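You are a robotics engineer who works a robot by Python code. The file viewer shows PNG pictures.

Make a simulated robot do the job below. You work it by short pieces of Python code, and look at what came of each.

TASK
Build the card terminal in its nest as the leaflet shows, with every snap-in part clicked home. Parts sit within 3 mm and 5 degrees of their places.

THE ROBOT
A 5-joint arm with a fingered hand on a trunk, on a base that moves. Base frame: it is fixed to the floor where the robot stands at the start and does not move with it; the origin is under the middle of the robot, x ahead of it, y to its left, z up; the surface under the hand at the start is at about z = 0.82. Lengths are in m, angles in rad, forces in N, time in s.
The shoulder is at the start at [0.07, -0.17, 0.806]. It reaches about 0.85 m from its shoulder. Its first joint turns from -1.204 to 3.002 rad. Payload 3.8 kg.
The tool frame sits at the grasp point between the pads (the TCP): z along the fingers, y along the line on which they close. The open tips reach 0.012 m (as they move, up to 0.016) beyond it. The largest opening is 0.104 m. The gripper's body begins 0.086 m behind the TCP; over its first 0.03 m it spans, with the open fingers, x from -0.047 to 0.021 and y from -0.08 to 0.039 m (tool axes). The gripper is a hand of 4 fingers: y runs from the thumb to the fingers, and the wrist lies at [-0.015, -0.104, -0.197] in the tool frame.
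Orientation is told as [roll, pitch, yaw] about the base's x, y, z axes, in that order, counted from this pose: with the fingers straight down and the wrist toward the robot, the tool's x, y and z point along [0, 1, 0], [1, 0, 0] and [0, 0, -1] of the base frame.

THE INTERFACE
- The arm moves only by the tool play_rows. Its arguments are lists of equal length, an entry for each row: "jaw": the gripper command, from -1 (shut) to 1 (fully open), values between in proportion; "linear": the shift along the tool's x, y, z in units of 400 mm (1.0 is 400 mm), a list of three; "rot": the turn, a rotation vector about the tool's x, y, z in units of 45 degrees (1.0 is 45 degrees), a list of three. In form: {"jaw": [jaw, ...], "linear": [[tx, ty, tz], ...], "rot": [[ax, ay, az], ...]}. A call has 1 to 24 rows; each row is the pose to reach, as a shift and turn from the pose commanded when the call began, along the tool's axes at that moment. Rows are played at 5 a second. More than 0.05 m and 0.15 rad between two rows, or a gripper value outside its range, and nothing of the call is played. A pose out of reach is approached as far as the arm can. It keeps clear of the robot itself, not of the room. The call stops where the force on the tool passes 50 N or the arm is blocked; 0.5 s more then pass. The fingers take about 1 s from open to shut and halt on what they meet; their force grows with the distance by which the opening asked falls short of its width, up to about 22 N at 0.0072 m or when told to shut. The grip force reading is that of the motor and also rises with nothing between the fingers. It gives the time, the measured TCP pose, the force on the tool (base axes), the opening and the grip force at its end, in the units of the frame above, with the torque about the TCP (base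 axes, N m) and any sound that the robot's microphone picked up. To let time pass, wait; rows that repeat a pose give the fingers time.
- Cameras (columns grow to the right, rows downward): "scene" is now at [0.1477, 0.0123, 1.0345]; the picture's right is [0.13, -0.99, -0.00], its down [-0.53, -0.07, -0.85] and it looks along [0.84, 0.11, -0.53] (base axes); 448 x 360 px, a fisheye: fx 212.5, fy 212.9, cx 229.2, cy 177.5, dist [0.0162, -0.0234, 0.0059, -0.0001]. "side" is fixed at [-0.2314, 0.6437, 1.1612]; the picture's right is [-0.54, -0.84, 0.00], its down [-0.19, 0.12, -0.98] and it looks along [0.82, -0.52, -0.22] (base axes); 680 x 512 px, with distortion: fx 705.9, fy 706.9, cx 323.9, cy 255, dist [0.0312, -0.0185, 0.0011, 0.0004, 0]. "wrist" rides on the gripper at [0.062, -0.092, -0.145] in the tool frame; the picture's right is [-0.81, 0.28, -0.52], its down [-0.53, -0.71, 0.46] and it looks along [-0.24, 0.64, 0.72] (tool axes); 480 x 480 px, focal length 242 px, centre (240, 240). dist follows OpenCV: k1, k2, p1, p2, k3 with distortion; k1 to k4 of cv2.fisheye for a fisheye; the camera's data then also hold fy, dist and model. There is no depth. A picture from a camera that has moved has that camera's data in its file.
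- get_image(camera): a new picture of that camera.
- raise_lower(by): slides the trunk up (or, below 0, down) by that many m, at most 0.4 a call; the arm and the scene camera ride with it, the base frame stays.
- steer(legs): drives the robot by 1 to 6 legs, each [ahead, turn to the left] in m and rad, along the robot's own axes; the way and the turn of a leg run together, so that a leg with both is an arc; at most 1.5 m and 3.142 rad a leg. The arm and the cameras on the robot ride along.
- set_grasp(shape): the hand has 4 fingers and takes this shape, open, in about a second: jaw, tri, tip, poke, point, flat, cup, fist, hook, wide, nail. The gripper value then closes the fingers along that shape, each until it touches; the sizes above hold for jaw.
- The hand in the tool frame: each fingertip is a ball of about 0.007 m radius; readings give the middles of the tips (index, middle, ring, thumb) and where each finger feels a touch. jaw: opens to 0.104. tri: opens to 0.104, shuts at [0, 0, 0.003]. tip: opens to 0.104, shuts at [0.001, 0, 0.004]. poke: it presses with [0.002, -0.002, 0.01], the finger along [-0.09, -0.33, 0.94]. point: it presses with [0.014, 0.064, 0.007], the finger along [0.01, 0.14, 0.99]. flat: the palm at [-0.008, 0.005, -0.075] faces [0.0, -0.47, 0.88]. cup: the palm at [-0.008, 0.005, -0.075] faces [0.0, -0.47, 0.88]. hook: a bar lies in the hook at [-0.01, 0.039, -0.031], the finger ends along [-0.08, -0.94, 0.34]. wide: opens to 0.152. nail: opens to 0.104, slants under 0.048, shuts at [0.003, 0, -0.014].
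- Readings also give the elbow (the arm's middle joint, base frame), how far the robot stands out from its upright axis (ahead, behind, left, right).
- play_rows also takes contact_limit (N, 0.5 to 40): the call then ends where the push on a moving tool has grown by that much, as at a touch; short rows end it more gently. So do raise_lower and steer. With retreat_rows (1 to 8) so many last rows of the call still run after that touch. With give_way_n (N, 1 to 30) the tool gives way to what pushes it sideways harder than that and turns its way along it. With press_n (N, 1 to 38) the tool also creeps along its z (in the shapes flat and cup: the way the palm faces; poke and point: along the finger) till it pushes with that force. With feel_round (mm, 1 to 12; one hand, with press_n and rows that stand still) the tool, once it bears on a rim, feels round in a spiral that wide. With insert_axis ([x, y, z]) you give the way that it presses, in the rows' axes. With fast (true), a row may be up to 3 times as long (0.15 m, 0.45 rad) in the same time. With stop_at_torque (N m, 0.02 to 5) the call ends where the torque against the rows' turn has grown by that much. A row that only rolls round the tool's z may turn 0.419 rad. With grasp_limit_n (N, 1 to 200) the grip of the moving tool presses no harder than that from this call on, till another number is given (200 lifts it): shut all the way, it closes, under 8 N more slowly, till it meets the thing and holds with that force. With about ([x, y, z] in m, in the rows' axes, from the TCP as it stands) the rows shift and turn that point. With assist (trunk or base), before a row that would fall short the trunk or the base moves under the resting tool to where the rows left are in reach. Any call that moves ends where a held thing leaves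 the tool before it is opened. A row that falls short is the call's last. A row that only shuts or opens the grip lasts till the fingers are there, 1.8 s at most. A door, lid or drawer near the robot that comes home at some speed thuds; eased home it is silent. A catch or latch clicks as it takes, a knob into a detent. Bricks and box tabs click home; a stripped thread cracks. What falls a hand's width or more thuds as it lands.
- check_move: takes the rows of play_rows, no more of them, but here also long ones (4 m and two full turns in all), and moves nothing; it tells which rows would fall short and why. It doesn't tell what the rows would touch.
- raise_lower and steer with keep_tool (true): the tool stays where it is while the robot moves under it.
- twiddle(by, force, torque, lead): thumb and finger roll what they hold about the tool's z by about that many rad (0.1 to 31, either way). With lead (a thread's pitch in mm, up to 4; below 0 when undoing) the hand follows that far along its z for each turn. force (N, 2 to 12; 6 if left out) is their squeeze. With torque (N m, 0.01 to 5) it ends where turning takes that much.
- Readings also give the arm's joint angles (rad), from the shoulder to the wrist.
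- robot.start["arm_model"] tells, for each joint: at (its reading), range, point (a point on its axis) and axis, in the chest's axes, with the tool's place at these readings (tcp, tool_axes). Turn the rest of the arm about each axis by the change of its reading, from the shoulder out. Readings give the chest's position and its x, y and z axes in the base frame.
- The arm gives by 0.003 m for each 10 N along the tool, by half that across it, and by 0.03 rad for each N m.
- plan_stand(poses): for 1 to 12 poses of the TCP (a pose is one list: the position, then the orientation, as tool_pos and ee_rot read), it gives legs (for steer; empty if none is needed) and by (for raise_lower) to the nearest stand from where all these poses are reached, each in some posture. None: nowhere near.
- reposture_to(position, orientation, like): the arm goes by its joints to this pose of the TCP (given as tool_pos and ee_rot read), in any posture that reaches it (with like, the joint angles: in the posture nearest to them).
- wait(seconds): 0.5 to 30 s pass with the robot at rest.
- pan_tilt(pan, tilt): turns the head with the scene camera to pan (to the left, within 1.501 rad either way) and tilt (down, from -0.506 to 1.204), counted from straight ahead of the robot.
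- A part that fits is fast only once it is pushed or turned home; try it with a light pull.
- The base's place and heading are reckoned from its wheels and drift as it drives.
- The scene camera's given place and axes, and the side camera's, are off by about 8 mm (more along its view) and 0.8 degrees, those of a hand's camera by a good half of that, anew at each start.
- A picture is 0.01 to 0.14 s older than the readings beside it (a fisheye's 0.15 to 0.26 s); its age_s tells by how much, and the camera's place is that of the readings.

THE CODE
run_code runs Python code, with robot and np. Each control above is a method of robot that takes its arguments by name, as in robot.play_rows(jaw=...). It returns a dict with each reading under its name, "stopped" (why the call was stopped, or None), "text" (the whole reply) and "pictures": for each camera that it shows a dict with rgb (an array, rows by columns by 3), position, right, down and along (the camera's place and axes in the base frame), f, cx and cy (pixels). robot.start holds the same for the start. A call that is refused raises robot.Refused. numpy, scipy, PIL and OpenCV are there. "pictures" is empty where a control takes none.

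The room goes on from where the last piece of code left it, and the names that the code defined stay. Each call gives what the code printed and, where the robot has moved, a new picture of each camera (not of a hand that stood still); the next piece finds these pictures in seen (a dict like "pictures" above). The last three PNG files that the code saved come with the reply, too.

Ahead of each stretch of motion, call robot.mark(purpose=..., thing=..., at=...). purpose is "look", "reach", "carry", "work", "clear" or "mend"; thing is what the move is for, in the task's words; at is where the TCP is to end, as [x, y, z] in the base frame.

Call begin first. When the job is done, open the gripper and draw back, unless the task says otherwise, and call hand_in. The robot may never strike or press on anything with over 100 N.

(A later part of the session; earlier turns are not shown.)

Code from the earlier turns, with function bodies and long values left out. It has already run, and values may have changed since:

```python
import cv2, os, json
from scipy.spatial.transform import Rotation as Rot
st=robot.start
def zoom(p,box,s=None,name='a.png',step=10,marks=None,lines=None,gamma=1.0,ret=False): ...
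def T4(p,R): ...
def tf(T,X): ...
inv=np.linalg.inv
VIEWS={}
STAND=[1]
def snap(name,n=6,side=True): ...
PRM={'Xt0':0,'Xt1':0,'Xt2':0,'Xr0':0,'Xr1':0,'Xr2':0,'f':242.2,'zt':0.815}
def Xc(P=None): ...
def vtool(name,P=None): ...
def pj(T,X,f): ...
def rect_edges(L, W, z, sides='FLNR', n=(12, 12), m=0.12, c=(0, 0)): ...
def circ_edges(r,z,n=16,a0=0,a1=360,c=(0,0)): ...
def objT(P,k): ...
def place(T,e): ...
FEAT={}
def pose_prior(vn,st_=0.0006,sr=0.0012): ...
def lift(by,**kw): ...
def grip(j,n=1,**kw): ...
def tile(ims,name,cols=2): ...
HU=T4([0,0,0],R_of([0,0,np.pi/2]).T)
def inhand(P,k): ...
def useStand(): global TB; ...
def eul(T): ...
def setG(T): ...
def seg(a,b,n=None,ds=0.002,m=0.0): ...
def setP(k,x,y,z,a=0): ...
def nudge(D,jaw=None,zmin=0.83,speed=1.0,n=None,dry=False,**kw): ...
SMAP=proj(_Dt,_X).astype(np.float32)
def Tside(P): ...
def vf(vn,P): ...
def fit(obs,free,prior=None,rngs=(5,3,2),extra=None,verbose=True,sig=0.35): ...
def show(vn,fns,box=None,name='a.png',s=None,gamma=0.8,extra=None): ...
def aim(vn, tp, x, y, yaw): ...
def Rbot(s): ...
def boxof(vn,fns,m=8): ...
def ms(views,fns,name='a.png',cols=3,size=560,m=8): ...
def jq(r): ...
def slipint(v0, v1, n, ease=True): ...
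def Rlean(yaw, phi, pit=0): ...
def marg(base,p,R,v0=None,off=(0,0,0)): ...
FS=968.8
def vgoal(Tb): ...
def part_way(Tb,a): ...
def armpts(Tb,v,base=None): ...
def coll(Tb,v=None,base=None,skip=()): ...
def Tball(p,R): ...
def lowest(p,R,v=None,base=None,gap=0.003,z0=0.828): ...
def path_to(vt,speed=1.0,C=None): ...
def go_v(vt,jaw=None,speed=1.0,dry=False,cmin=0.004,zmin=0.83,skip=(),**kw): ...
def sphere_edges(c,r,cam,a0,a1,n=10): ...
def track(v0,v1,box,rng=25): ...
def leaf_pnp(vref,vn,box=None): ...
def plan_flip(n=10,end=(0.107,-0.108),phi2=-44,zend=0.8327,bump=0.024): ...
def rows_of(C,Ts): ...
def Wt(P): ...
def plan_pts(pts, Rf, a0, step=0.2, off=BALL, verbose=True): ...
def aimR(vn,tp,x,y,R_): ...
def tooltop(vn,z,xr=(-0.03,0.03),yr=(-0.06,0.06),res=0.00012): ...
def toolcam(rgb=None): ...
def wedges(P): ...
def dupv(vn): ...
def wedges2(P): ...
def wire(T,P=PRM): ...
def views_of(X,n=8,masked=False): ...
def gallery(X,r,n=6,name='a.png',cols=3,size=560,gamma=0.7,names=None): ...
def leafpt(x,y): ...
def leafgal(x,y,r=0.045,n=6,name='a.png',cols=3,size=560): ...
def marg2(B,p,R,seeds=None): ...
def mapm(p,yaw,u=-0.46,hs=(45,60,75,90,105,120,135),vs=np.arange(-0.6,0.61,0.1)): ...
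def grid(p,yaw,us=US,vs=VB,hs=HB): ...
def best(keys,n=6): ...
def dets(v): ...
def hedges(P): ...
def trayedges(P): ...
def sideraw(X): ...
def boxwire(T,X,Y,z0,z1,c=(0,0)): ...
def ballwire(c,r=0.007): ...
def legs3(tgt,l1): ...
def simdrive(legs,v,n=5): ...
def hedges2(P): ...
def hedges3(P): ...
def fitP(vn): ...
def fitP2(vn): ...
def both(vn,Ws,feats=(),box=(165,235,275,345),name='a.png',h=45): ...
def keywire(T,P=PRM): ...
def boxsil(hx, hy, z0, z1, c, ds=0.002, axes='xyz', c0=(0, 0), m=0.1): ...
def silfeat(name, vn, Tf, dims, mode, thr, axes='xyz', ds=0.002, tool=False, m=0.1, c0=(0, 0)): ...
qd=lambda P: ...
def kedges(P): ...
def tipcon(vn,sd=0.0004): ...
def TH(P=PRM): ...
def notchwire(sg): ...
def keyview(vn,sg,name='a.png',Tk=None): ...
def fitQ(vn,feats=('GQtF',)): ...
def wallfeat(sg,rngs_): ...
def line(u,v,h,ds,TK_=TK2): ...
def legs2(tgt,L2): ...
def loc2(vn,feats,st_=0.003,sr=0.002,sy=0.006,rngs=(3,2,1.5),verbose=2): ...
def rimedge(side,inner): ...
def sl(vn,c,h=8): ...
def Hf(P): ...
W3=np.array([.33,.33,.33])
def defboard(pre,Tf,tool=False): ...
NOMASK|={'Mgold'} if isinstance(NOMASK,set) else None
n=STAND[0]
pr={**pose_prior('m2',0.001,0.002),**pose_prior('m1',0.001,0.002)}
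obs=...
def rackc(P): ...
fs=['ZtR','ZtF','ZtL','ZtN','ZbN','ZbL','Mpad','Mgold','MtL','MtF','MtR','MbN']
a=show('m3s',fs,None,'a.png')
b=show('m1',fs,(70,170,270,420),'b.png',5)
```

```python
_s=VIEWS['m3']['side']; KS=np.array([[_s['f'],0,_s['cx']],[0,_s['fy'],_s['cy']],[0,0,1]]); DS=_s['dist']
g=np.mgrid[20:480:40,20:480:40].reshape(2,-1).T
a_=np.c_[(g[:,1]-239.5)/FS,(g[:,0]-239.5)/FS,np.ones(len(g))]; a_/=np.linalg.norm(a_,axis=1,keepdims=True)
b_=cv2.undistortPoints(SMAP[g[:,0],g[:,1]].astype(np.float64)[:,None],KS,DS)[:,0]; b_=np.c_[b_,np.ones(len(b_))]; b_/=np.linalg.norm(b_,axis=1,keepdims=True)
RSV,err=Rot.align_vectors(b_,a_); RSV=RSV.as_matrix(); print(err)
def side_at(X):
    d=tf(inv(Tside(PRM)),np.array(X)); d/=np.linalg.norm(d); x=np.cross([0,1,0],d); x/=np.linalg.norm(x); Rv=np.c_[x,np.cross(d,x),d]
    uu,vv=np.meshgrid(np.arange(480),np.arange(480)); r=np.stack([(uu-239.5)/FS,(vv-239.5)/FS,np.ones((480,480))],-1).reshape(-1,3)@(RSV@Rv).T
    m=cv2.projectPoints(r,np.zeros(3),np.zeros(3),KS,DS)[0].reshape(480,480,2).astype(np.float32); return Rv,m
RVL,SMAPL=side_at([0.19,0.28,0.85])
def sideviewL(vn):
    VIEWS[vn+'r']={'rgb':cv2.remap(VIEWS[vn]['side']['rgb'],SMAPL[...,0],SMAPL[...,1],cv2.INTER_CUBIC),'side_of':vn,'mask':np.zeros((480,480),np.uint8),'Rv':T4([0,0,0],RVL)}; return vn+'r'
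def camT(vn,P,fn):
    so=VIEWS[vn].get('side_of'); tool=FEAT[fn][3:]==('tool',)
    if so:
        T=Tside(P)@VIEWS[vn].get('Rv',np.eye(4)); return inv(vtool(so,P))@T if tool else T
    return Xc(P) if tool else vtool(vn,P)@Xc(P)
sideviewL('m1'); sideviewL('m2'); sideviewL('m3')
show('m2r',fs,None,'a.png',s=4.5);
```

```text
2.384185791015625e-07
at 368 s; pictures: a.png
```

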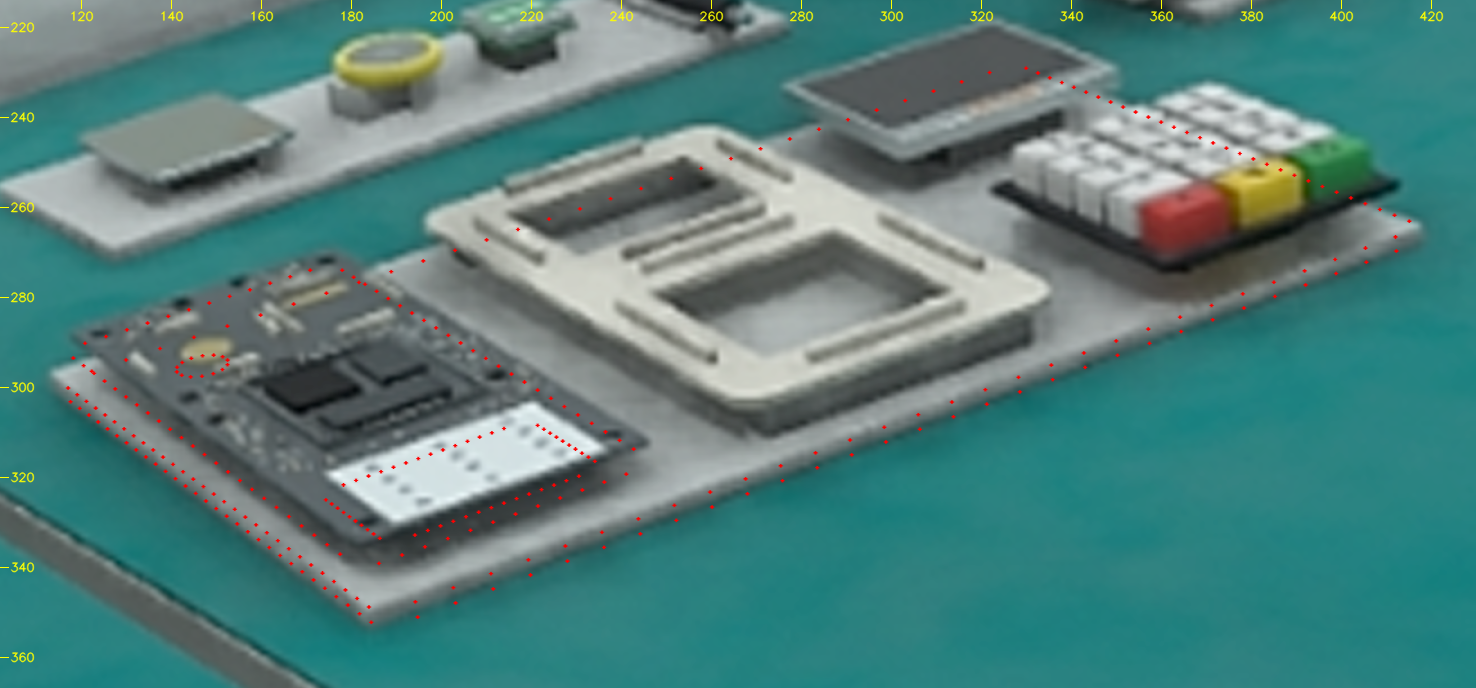

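```python
PRM['Mz']=0.8335; PRM['Mx']-=0.001; PRM['My']-=0.0015; PRM['Za']=PRM['Ma']
for v_ in ['m1','m2','m3']:
    for k in pose_prior(v_): PRM[k]=0
FEAT['ZtN']=(FEAT['ZtN'][0],np.array([1.0,0,0]),8)
pr={**pose_prior('m2',0.001,0.002),**pose_prior('m1',0.001,0.002),**pose_prior('m3',0.001,0.002),'S10x':(0,0.01),'S10y':(0,0.01),'S10h':(0,0.01),'Zz':(0.8225,0.0005)}
obs=[('m3',f) for f in ['Mpad','Mgold','MtL','ZbN']]+[('m2',f) for f in ['Mpad','Mgold','MtL','ZbN','ZtF']]+[('m1',f) for f in ['Mpad','MtL','ZbN','ZtR']]+[('m2r',f) for f in ['Mpad','Mgold','ZbN','ZbL']]
fit(obs,['Mx','My','Mz','Ma','Za','ZN','ZF','ZL','ZR','Mgx','Mgy']+list(pr),pr,rngs=(3,2,1.5),verbose=2)
show('m2r',fs,None,'a.png',s=4.5); show('m3',['Mpad','Mgold','MtL','MtF','MbR','MbN','MhNL','MhNR','ZbN','ZtF'],(105,235,265,385),'b.png',8);
```

```text
m3:Mpad 48/48 0.13 | m3:Mgold 14/14 0.06 | m3:MtL 19/24 0.16 | m3:ZbN 20/30 0.10 | m2:Mpad 48/48 0.13 | m2:Mgold 14/14 0.14 | m2:MtL 24/24 0.21 | m2:ZbN 24/30 0.14 | m2:ZtF 18/30 0.24 | m1:Mpad 48/48 0.12 | m1:MtL 16/24 0.18 | m1:ZbN 23/30 0.13 | m1:ZtR 30/30 0.17 | m2r:Mpad 48/48 0.22 | m2r:Mgold 14/14 0.28 | m2r:ZbN 24/30 0.57 | m2r:ZbL 29/30 0.37
Mx=156.81(0.82)  My=371.09(0.52)  Mz=831.73(0.44)  Ma=-5.41(0.19)  Za=-5.67(0.13)  ZN=-65.94(0.83)  ZF=74.61(1.02)  ZL=115.07(0.37)  ZR=-122.98(0.92)  Mgx=35.36(0.26)  Mgy=12.69(0.25)  m2.t0=-0.88(0.64)  m2.t1=0.08(0.69)  m2.t2=0.08(0.77)  m2.r0=-0.02(0.11)  m2.r1=0.04(0.11)  m2.r2=0.00(0.09)  m1.t0=0.37(0.62)  m1.t1=-0.15(0.77)  m1.t2=-0.54(0.74)  m1.r0=-0.03(0.11)  m1.r1=-0.01(0.11)  m1.r2=0.01(0.09)  m3.t0=0.54(0.61)  m3.t1=0.03(0.66)  m3.t2=0.85(0.53)  m3.r0=0.00(0.11)  m3.r1=0.00(0.11)  m3.r2=-0.02(0.09)  S10x=3.00(1.29)  S10y=-3.45(0.94)  S10h=-0.02(0.15)  Zz=822.44(0.44)
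at 368 s; pictures: a.png, b.png
```

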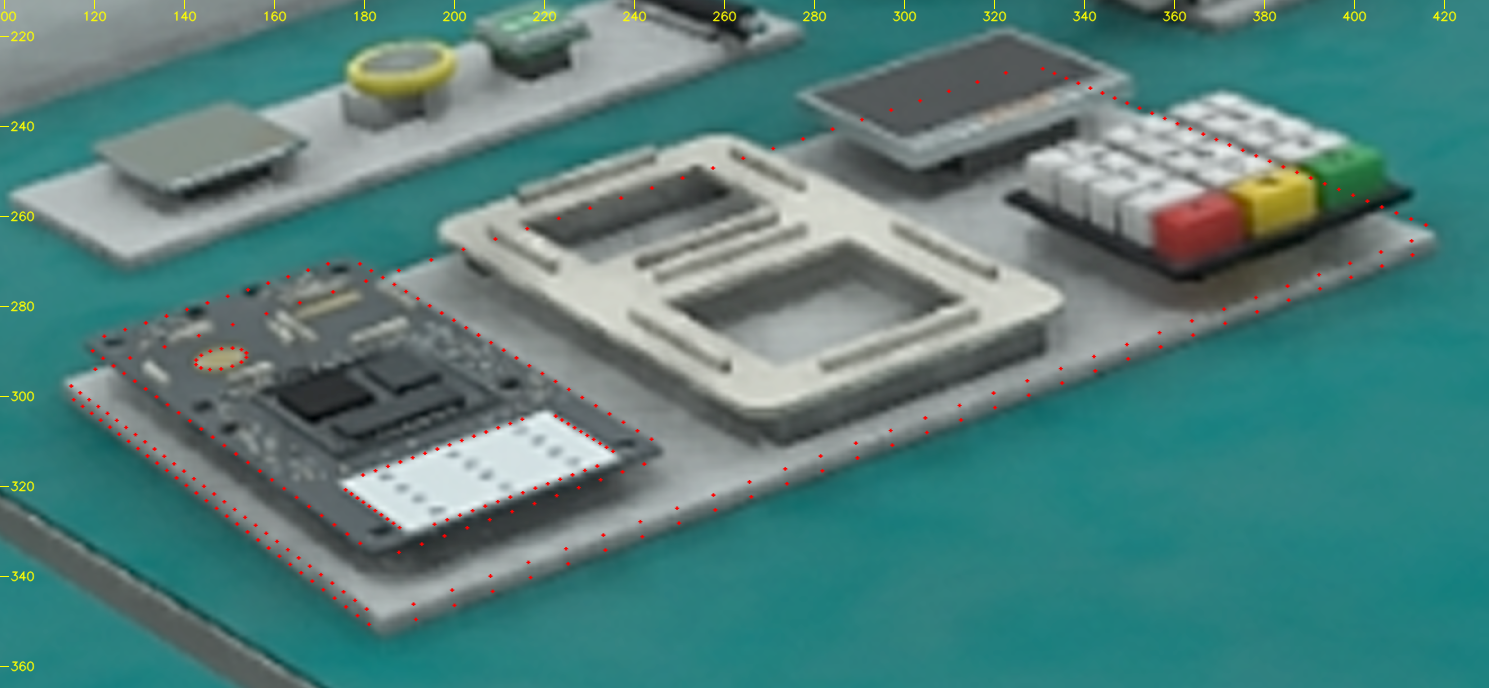

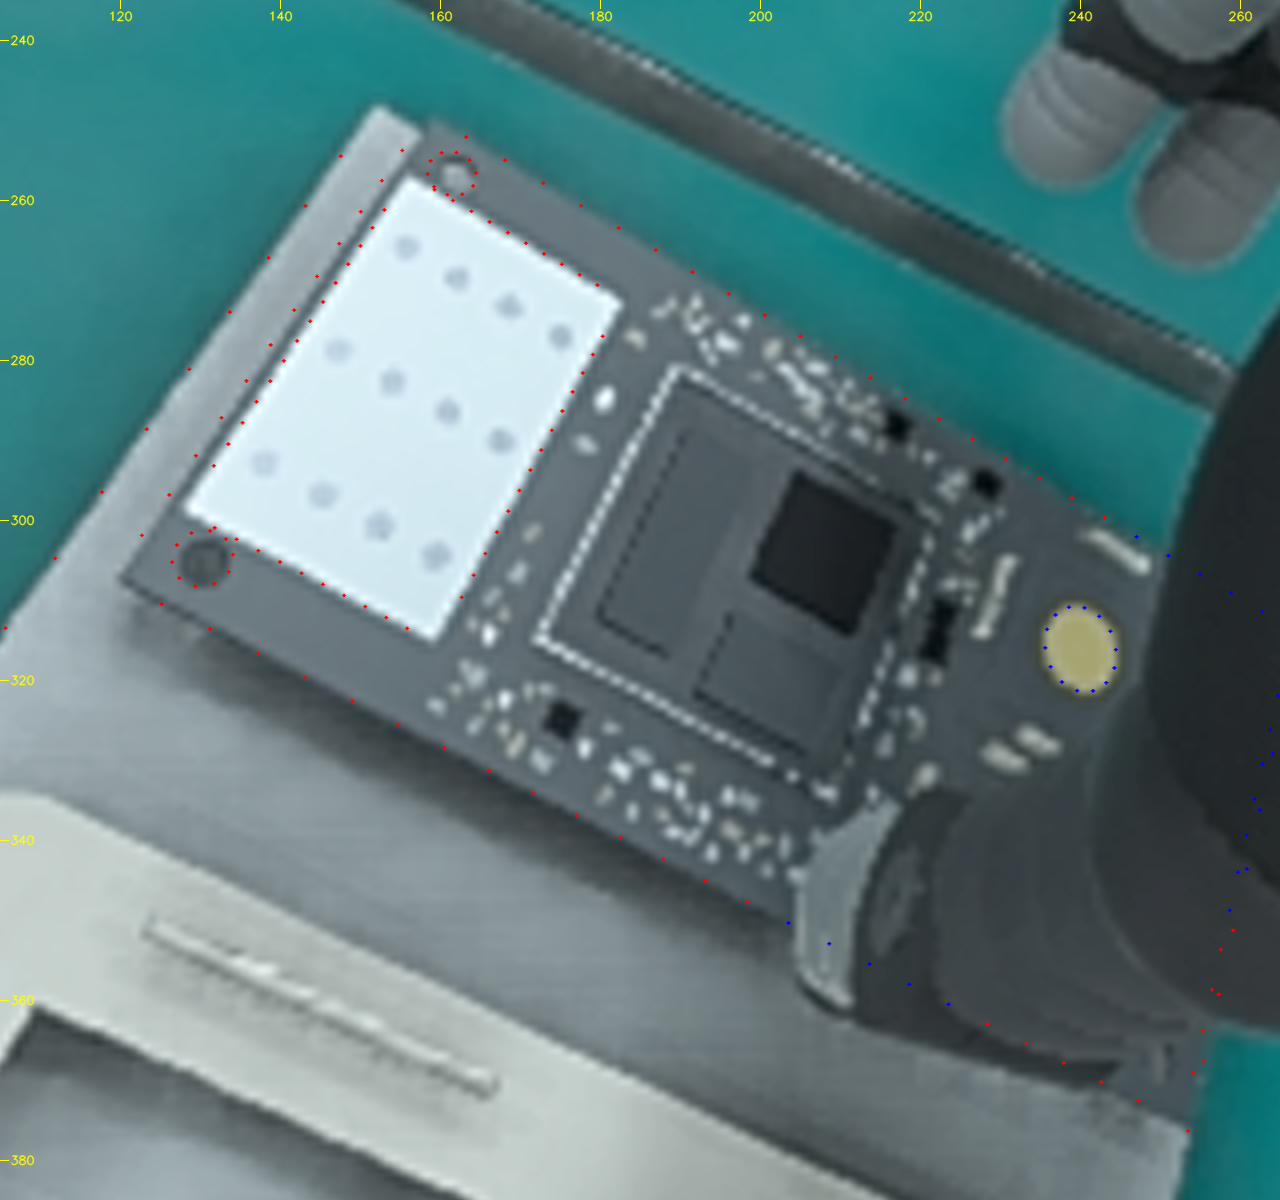

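```python
useStand()
D=aim('m3',(0,-0.002,0.004),PRM['Mx'],PRM['My'],90+np.degrees(PRM['Ma']))
dz=nudge(D,dry=True); nudge(D)
lift(0.845-(vtool('m3')[2,3]+dz),contact_limit=3)
snap('m4'); sideviewL('m4')
pr=pose_prior('m4',0.002,0.002)
fit([('m4',f) for f in ['Mpad','MtL','ZbN','MbN']],list(pr),pr,rngs=(3,2,1.5),verbose=2)
print('board in tool',eul(inv(HU)@inv(vtool('m4'))@objT(PRM,'M')),eul(vtool('m4')))
zoom(VIEWS['m4r'],(90,200,290,350),8,'a.png',10,gamma=0.7);
```

```text
nudge mm [-1.53  1.55 -1.04] chest off -1.9
nudge mm [-1.53  1.55 -1.04] chest off -1.9
t 369.1 stop None | tcp [156.5 372.5 883.3] rpy [ 0.29  0.23 84.63] | F [0.0, 0.3, 0.0] M [-0.04, 0.02, -0.01] | w 0.0659 gf 0.1 | base [-487.8  274.6] 46.28 chest 1.1398
   >> joints allow a turn about the tool's z of: [0.0, 0.0]
t 372.1 stop None | tcp [157.9 372.1 844.6] rpy [ 0.29  0.23 84.63] | F [-0.3, 0.6, 0.2] M [0.0, -0.03, -0.03] | w 0.0659 gf 0.0 | base [-487.4  274.4] 46.29 chest 1.1016
m4:Mpad 48/48 0.14 | m4:MtL 16/24 0.23 | m4:ZbN 19/30 0.08 | m4:MbN 12/12 0.50
m4.t0=-1.65(0.08)  m4.t1=0.57(0.25)  m4.t2=-0.27(0.46)  m4.r0=-0.02(0.11)  m4.r1=0.03(0.11)  m4.r2=-0.06(0.06)
board in tool [  0.81  -1.43 -12.61] mm [ 0.26 -0.32  0.01] deg [156.21 372.63 844.33] mm [-179.74   -0.31  174.57] deg
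at 372 s; pictures: scene, wrist, side, a.png
```

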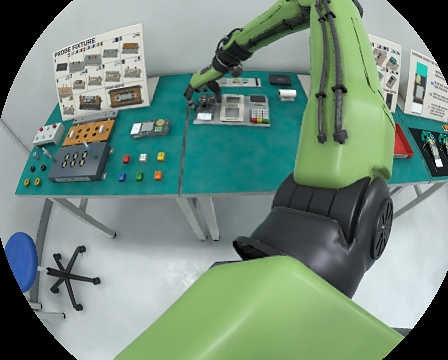

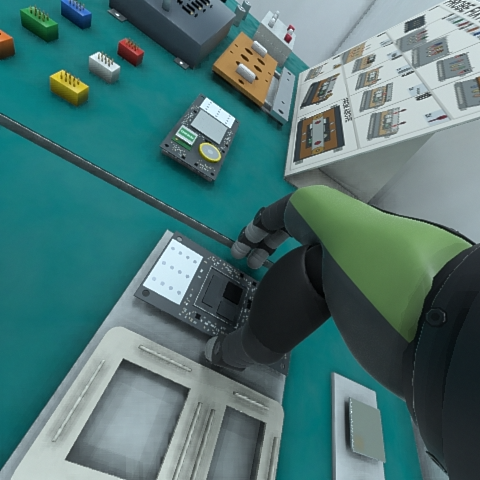

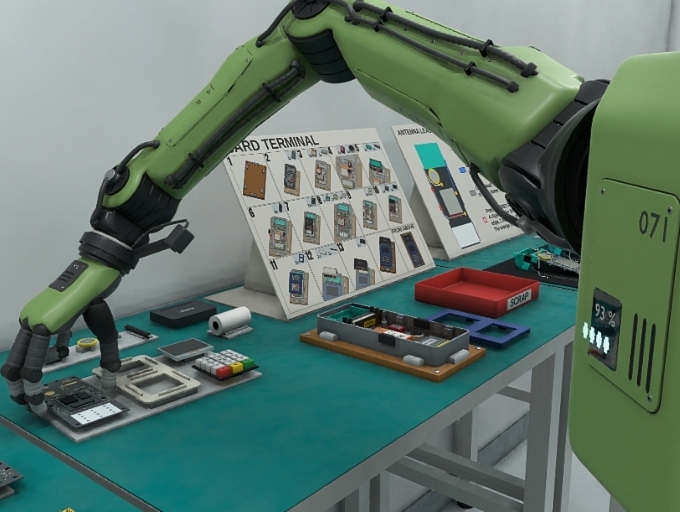

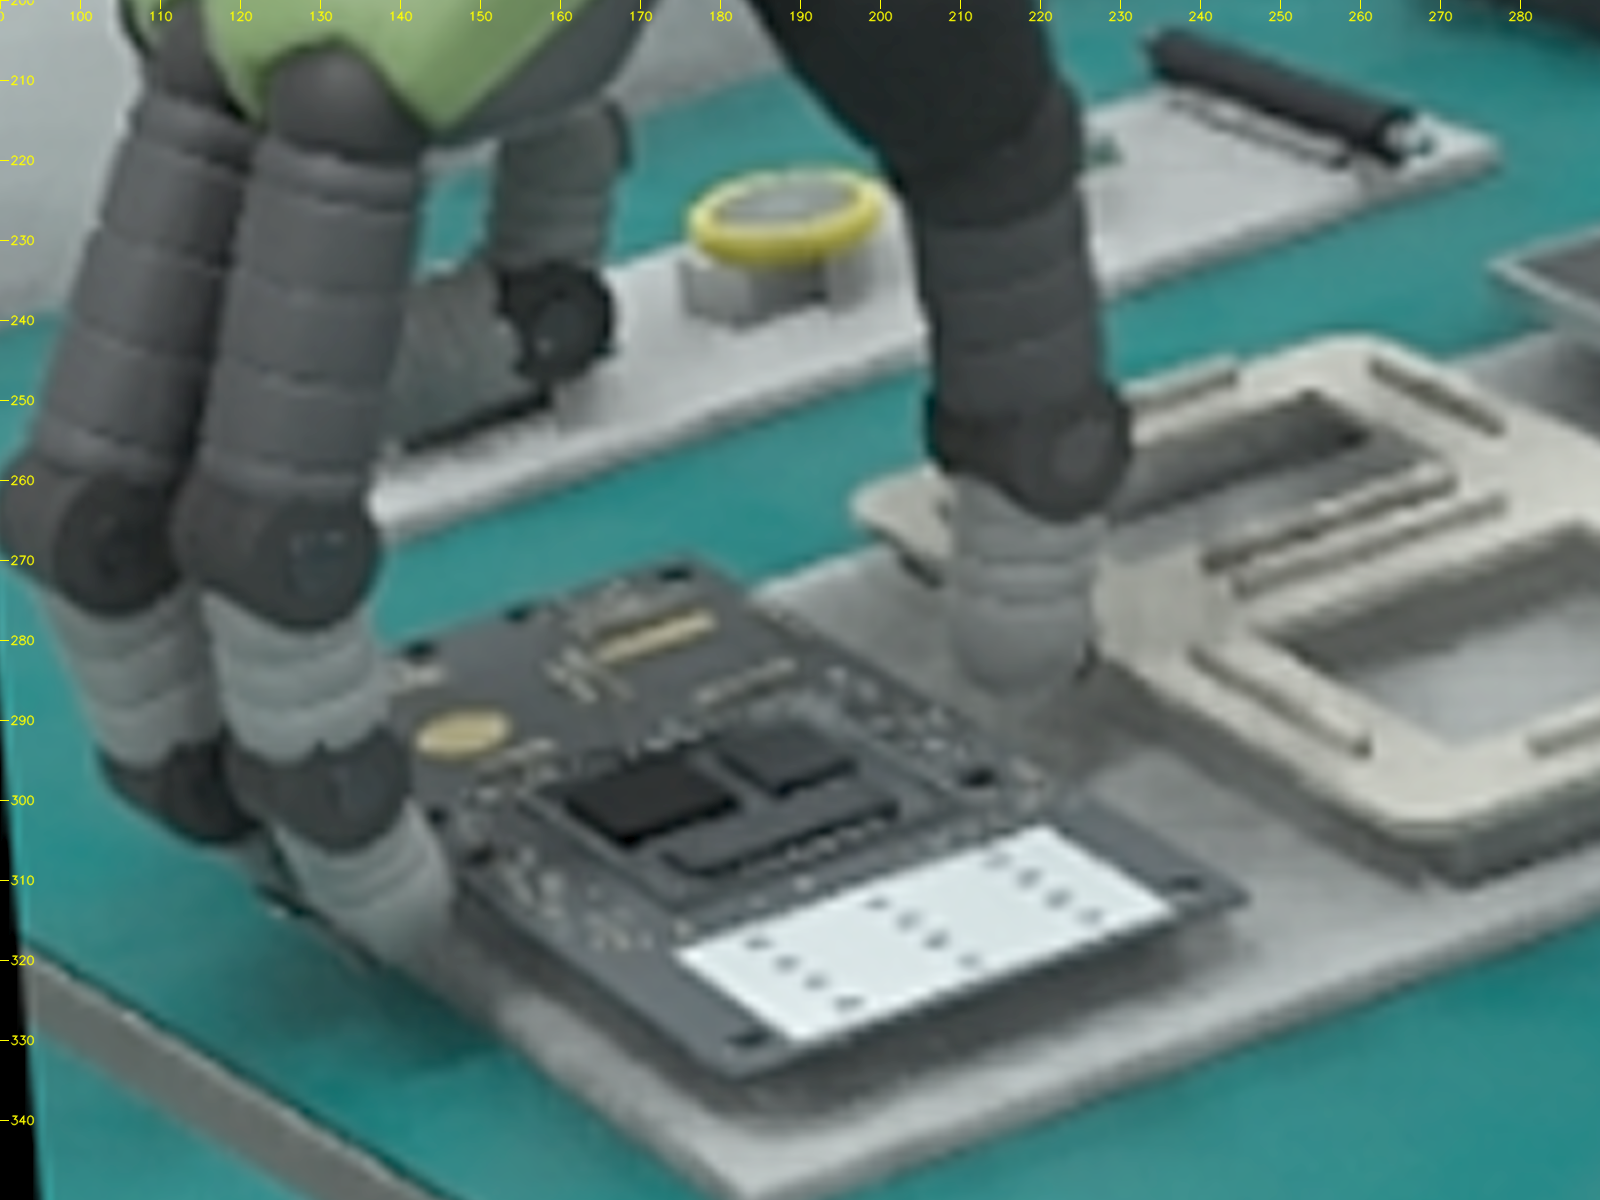

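```python
r=lift(-0.0103,contact_limit=2.5)
if r['stopped']: print('touched')
else:
    grip(-1,grasp_limit_n=5)
snap('m5'); sideviewL('m5')
pr=pose_prior('m5',0.002,0.002)
fit([('m5',f) for f in ['Mpad','MtL','ZbN','MbN']],list(pr),pr,rngs=(3,2,1.5),verbose=2)
print('board in tool',eul(inv(HU)@inv(vtool('m5'))@objT(PRM,'M')),eul(vtool('m5')))
show('m5r',['Mpad','Mgold'],(90,230,290,350),'a.png',8,gamma=0.7);
```

```text
t 373.6 stop the force on the tool changed by as much as was asked; the commanded pose is now the measured one | tcp [157.9 374.1 835.3] rpy [ 0.29  0.23 84.63] | F [-1.0, 0.1, 0.1] M [0.0, -0.03, 0.0] | w 0.0659 gf 0.2 | base [-487.5  274.5] 46.3 chest 1.0907
   >> touch: [-, -, -, [0.0044, -0.0458, 0.0108]]
   >> stopped: the force on the tool changed by as much as was asked; the commanded pose is now the measured one
touched
m5:Mpad 48/48 0.17 | m5:MtL 13/24 0.36 | m5:ZbN 19/30 0.10 | m5:MbN 12/12 0.48
m5.t0=-0.89(0.07)  m5.t1=-0.84(0.25)  m5.t2=-0.03(0.44)  m5.r0=-0.01(0.11)  m5.r1=0.01(0.11)  m5.r2=-0.03(0.06)
board in tool [-0.01 -2.12 -3.55] mm [ 0.24 -0.29 -0.02] deg [157.04 373.21 835.27] mm [-179.76   -0.29  174.6 ] deg
at 374 s; pictures: scene, wrist, side, a.png
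```

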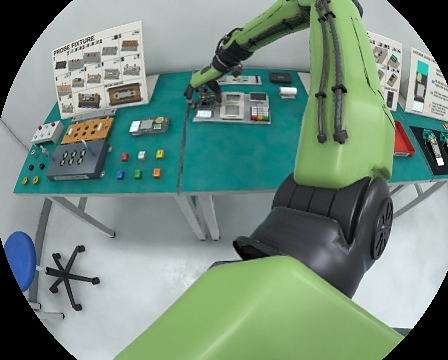

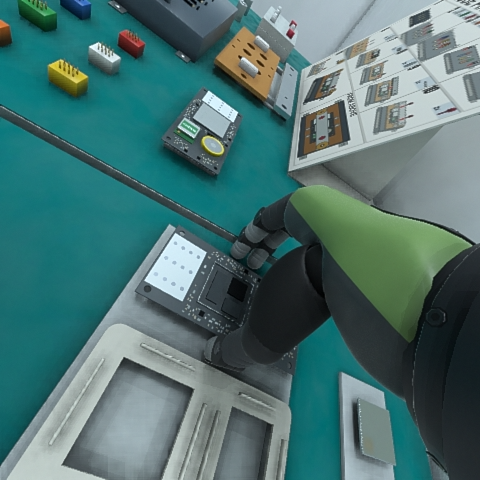

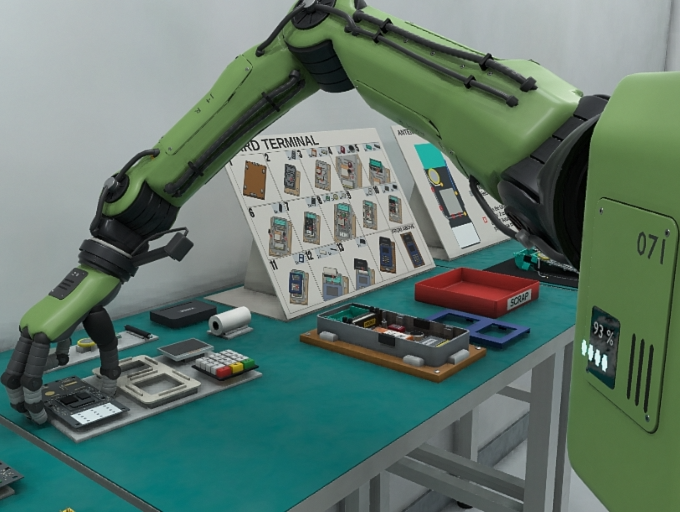

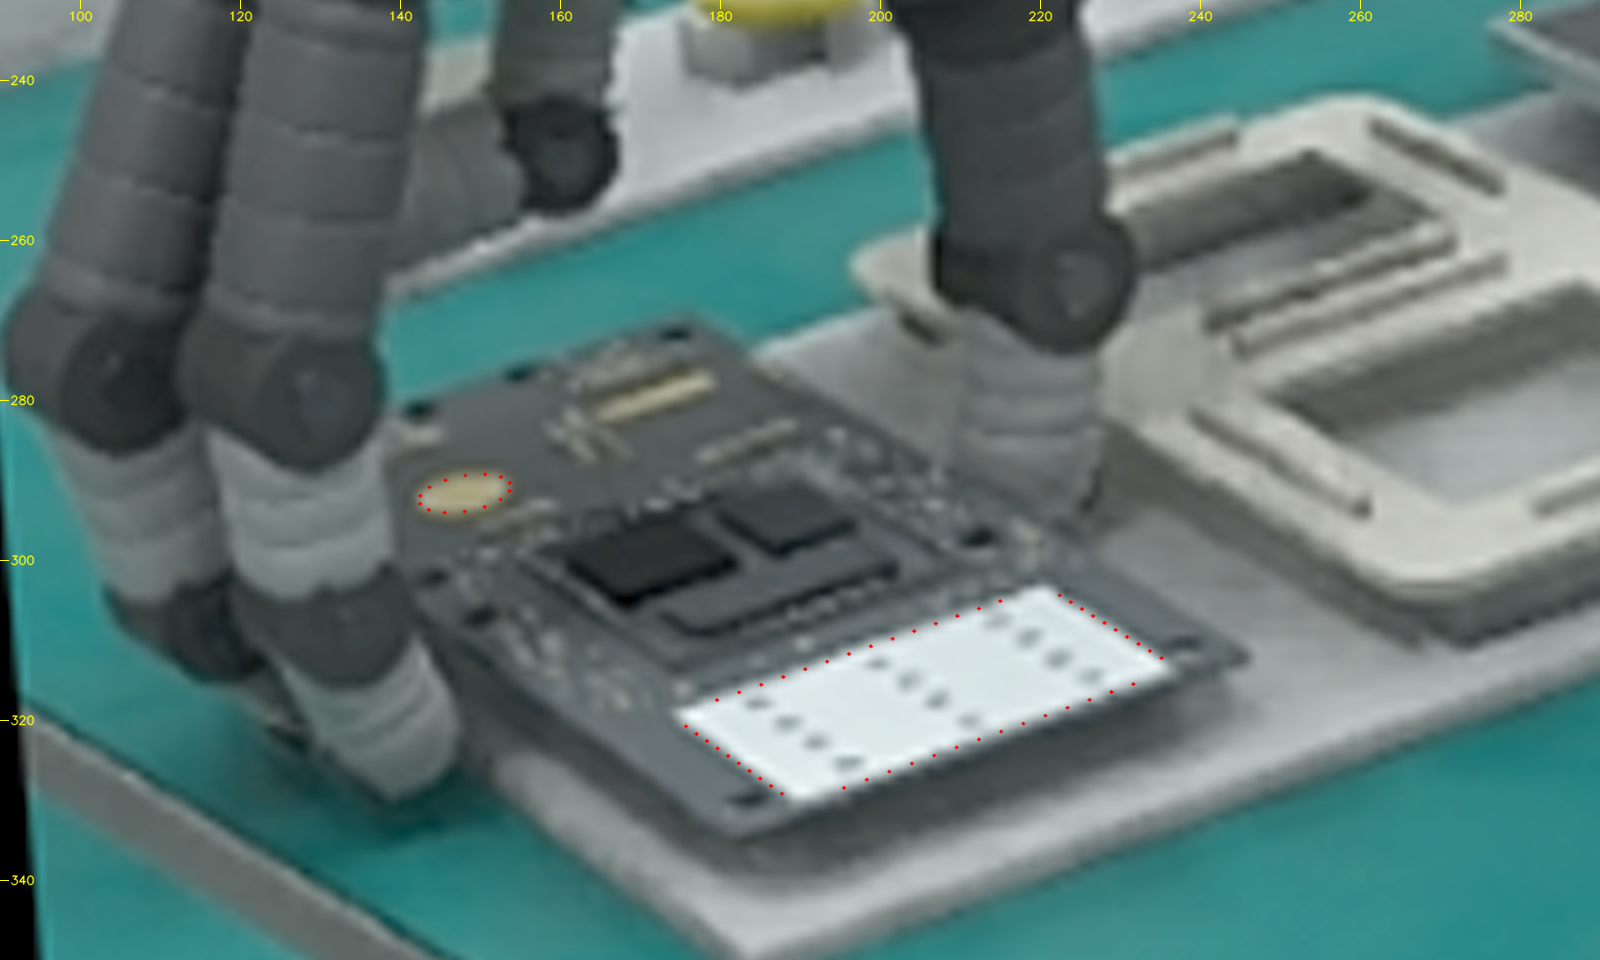

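```python
lift(0.0012)
grip(-1,grasp_limit_n=5)
snap('m6'); sideviewL('m6')
pr=pose_prior('m6',0.002,0.002)
fit([('m6',f) for f in ['Mpad','MtL','ZbN','MbN']],list(pr),pr,rngs=(3,2,1.5),verbose=2)
print('board in tool',eul(inv(HU)@inv(vtool('m6'))@objT(PRM,'M')),eul(vtool('m6')))
show('m6r',['Mpad','Mgold'],(90,230,290,350),'a.png',8,gamma=0.7);
```

```text
t 374.0 stop None | tcp [157.7 373.6 836.7] rpy [ 0.29  0.11 84.63] | F [-0.5, -1.6, 0.4] M [0.02, -0.01, -0.01] | w 0.0659 gf 0.1 | base [-487.4  274.6] 46.3 chest 1.0906
t 375.3 stop None | tcp [157.6 373.5 836.7] rpy [ 0.29  0.11 84.63] | F [0.0, 1.6, 0.5] M [-0.01, 0.02, 0.0] | w 0.054 gf 4.5 | base [-487.3  274.7] 46.3 chest 1.0907
   >> mean force: [0.19, -0.14, -0.34]
   >> touch: [[0.0095, 0.0326, -0.0047], -, -, [0.0008, -0.031, 0.0054]]
   >> joints allow a turn about the tool's z of: [0.0, 0.0]
   tips [[0.0082, 0.0337, 0.0031], [-0.0084, 0.0332, 0.0047], [-0.0256, -0.007, -0.0601], [0.0006, -0.0351, 0.0023]]
m6:Mpad 28/48 0.32 | m6:MtL 0/24 0.00 | m6:ZbN 19/30 0.15 | m6:MbN 12/12 0.57
m6.t0=-1.38(0.21)  m6.t1=0.00(1.99)  m6.t2=-1.24(0.74)  m6.r0=-0.01(0.11)  m6.r1=-0.02(0.11)  m6.r2=0.06(0.07)
board in tool [ 0.8  -2.37 -3.73] mm [ 0.12 -0.27 -0.11] deg [156.26 373.52 835.46] mm [-179.88   -0.27  174.69] deg
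at 375 s; pictures: scene, wrist, side, a.png
```

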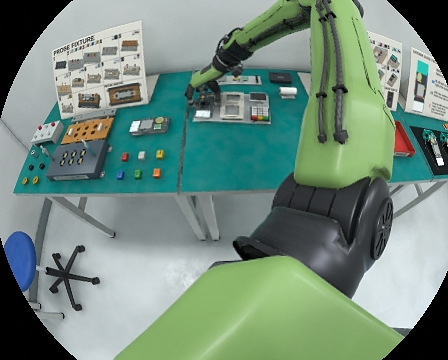

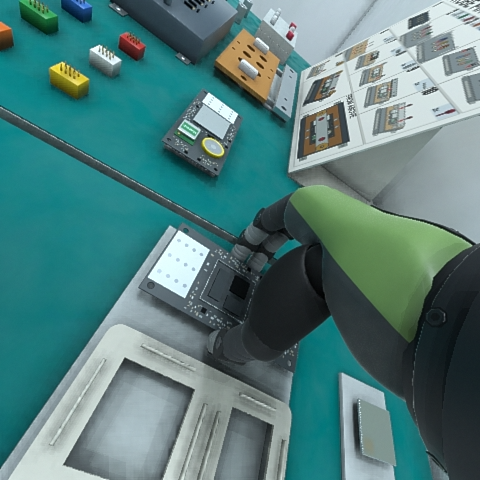

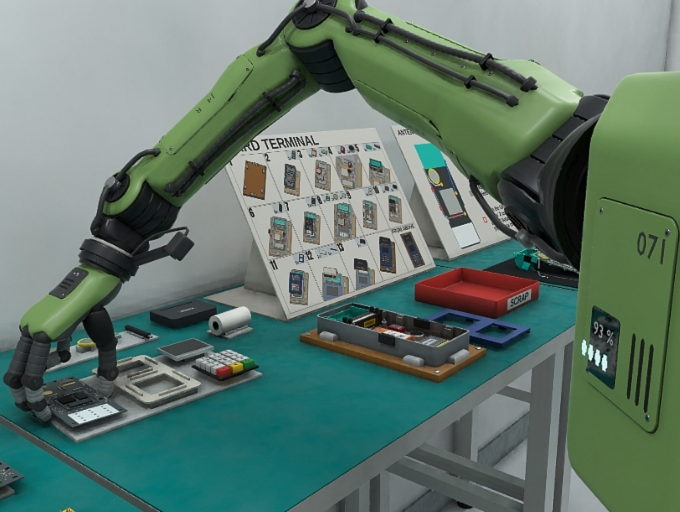

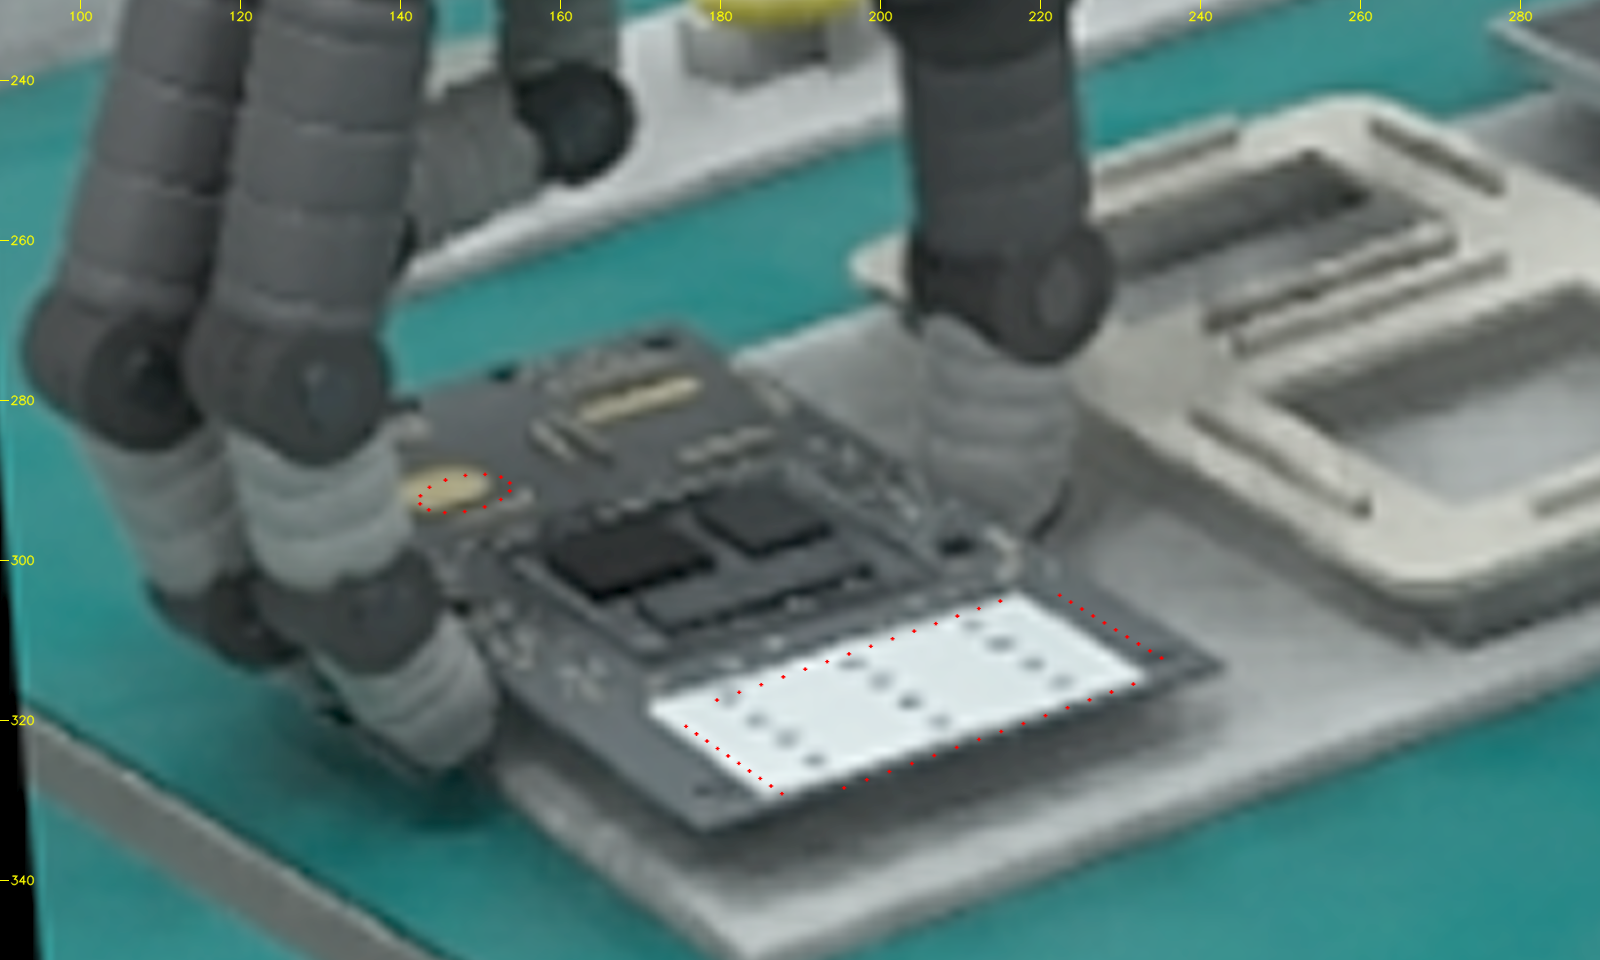

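```python
defboard('GM',lambda P: inhand(P,'G'),True)
FEAT['GMtL']=(FEAT['GMtL'][0],np.array([1.0,-0.6,-0.4]),4,'tool')
NOMASK|={'GMgold'}
for k in pose_prior('m6'): PRM[k]=PRM[k.replace('m6','m5')]
setG(inv(HU)@inv(vtool('m6'))@objT(PRM,'M')); PRM['Gy']+=0.002
G6=['Gx','Gy','Gz','Ga','Gp','Gr']
fit([('m6','GMpad'),('m6r','GMpad'),('m6r','GMgold'),('m6','GMtL'),('m6','GMbN')],G6,rngs=(4,3,2,1.5),verbose=2)
print(eul(vtool('m6')@inhand(PRM,'G')))
def balls(vn,r=0.007):
    T=vtool(vn); ft=np.array(VIEWS[vn]['st']['fingertips']); return [tf(T,ft[i]) for i in (0,1,3)]
def ballc(vn,cv,r=0.007):
    Tc=camT(cv,PRM,'Mpad'); out=[]
    for c in balls(vn):
        d=c-Tc[:3,3]; d/=np.linalg.norm(d); e1=np.cross(d,[0,0,1]); e1/=np.linalg.norm(e1); e2=np.cross(d,e1); t=np.linspace(0,2*np.pi,25)[:,None]
        out.append(pj(Tc,c+r*(np.cos(t)*e1+np.sin(t)*e2),vf(cv,PRM)))
    return out
fb=['GMpad','GMgold','GMtL','GMtR','GMbN','GMtF']
show('m6r',fb,(100,250,260,345),'a.png',10,gamma=0.7,extra=ballc('m6','m6r')); show('m6',fb,(130,215,300,375),'b.png',8,gamma=0.7,extra=ballc('m6','m6'));
print(st['text'])
```

```text
m6:GMpad 48/48 0.18 | m6r:GMpad 48/48 0.24 | m6r:GMgold 14/14 0.21 | m6:GMtL 9/24 0.24 | m6:GMbN 11/12 0.38
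Gx=0.94(0.08)  Gy=0.95(0.15)  Gz=-4.28(0.12)  Ga=-0.58(0.18)  Gp=-0.16(0.14)  Gr=2.65(0.27)
[157.75 373.53 832.38] mm [ 2.52  0.13 -5.97] deg
time: 375.3
tool_pos: [0.5059, 0.4986, 0.8367]
ee_rot: [0.005, 0.002, 1.814]
ft_force: [0.0, 1.6, 0.5]
mean force: [0.19, -0.14, -0.34]
moment: [-0.01, 0.02, 0.0]
gripper_width: 0.054
grip_force: 4.5
shape: tri
fingertips: [[0.0082, 0.0337, 0.0031], [-0.0084, 0.0332, 0.0047], [-0.0256, -0.007, -0.0601], [0.0006, -0.0351, 0.0023]]
touch: [[0.0095, 0.0326, -0.0047], -, -, [0.0008, -0.031, 0.0054]]
joint angles: [-0.752, 2.183, 0.0, 1.555, 0.0, 0.494, 1.679]
elbow: [0.4292, 0.2127, 1.2141]
joints allow a turn about the tool's z of: [0.0, 0.0]
trunk travel left (down, up): [-0.544, 0.396]
robot x, y, heading: [-0.0715, 0.191, 1.147]
stands out: [0.58, 0.272, 0.309, 0.537]
chest position: [-0.07, 0.1918, 1.0907]
chest axes: [[0.4131, 0.9107, 0.0], [-0.9107, 0.4131, 0.0003], [0.0003, -0.0001, 1.0]]
head pan, tilt: [-0.852, 1.051]
at 375 s; pictures: a.png, b.png
```

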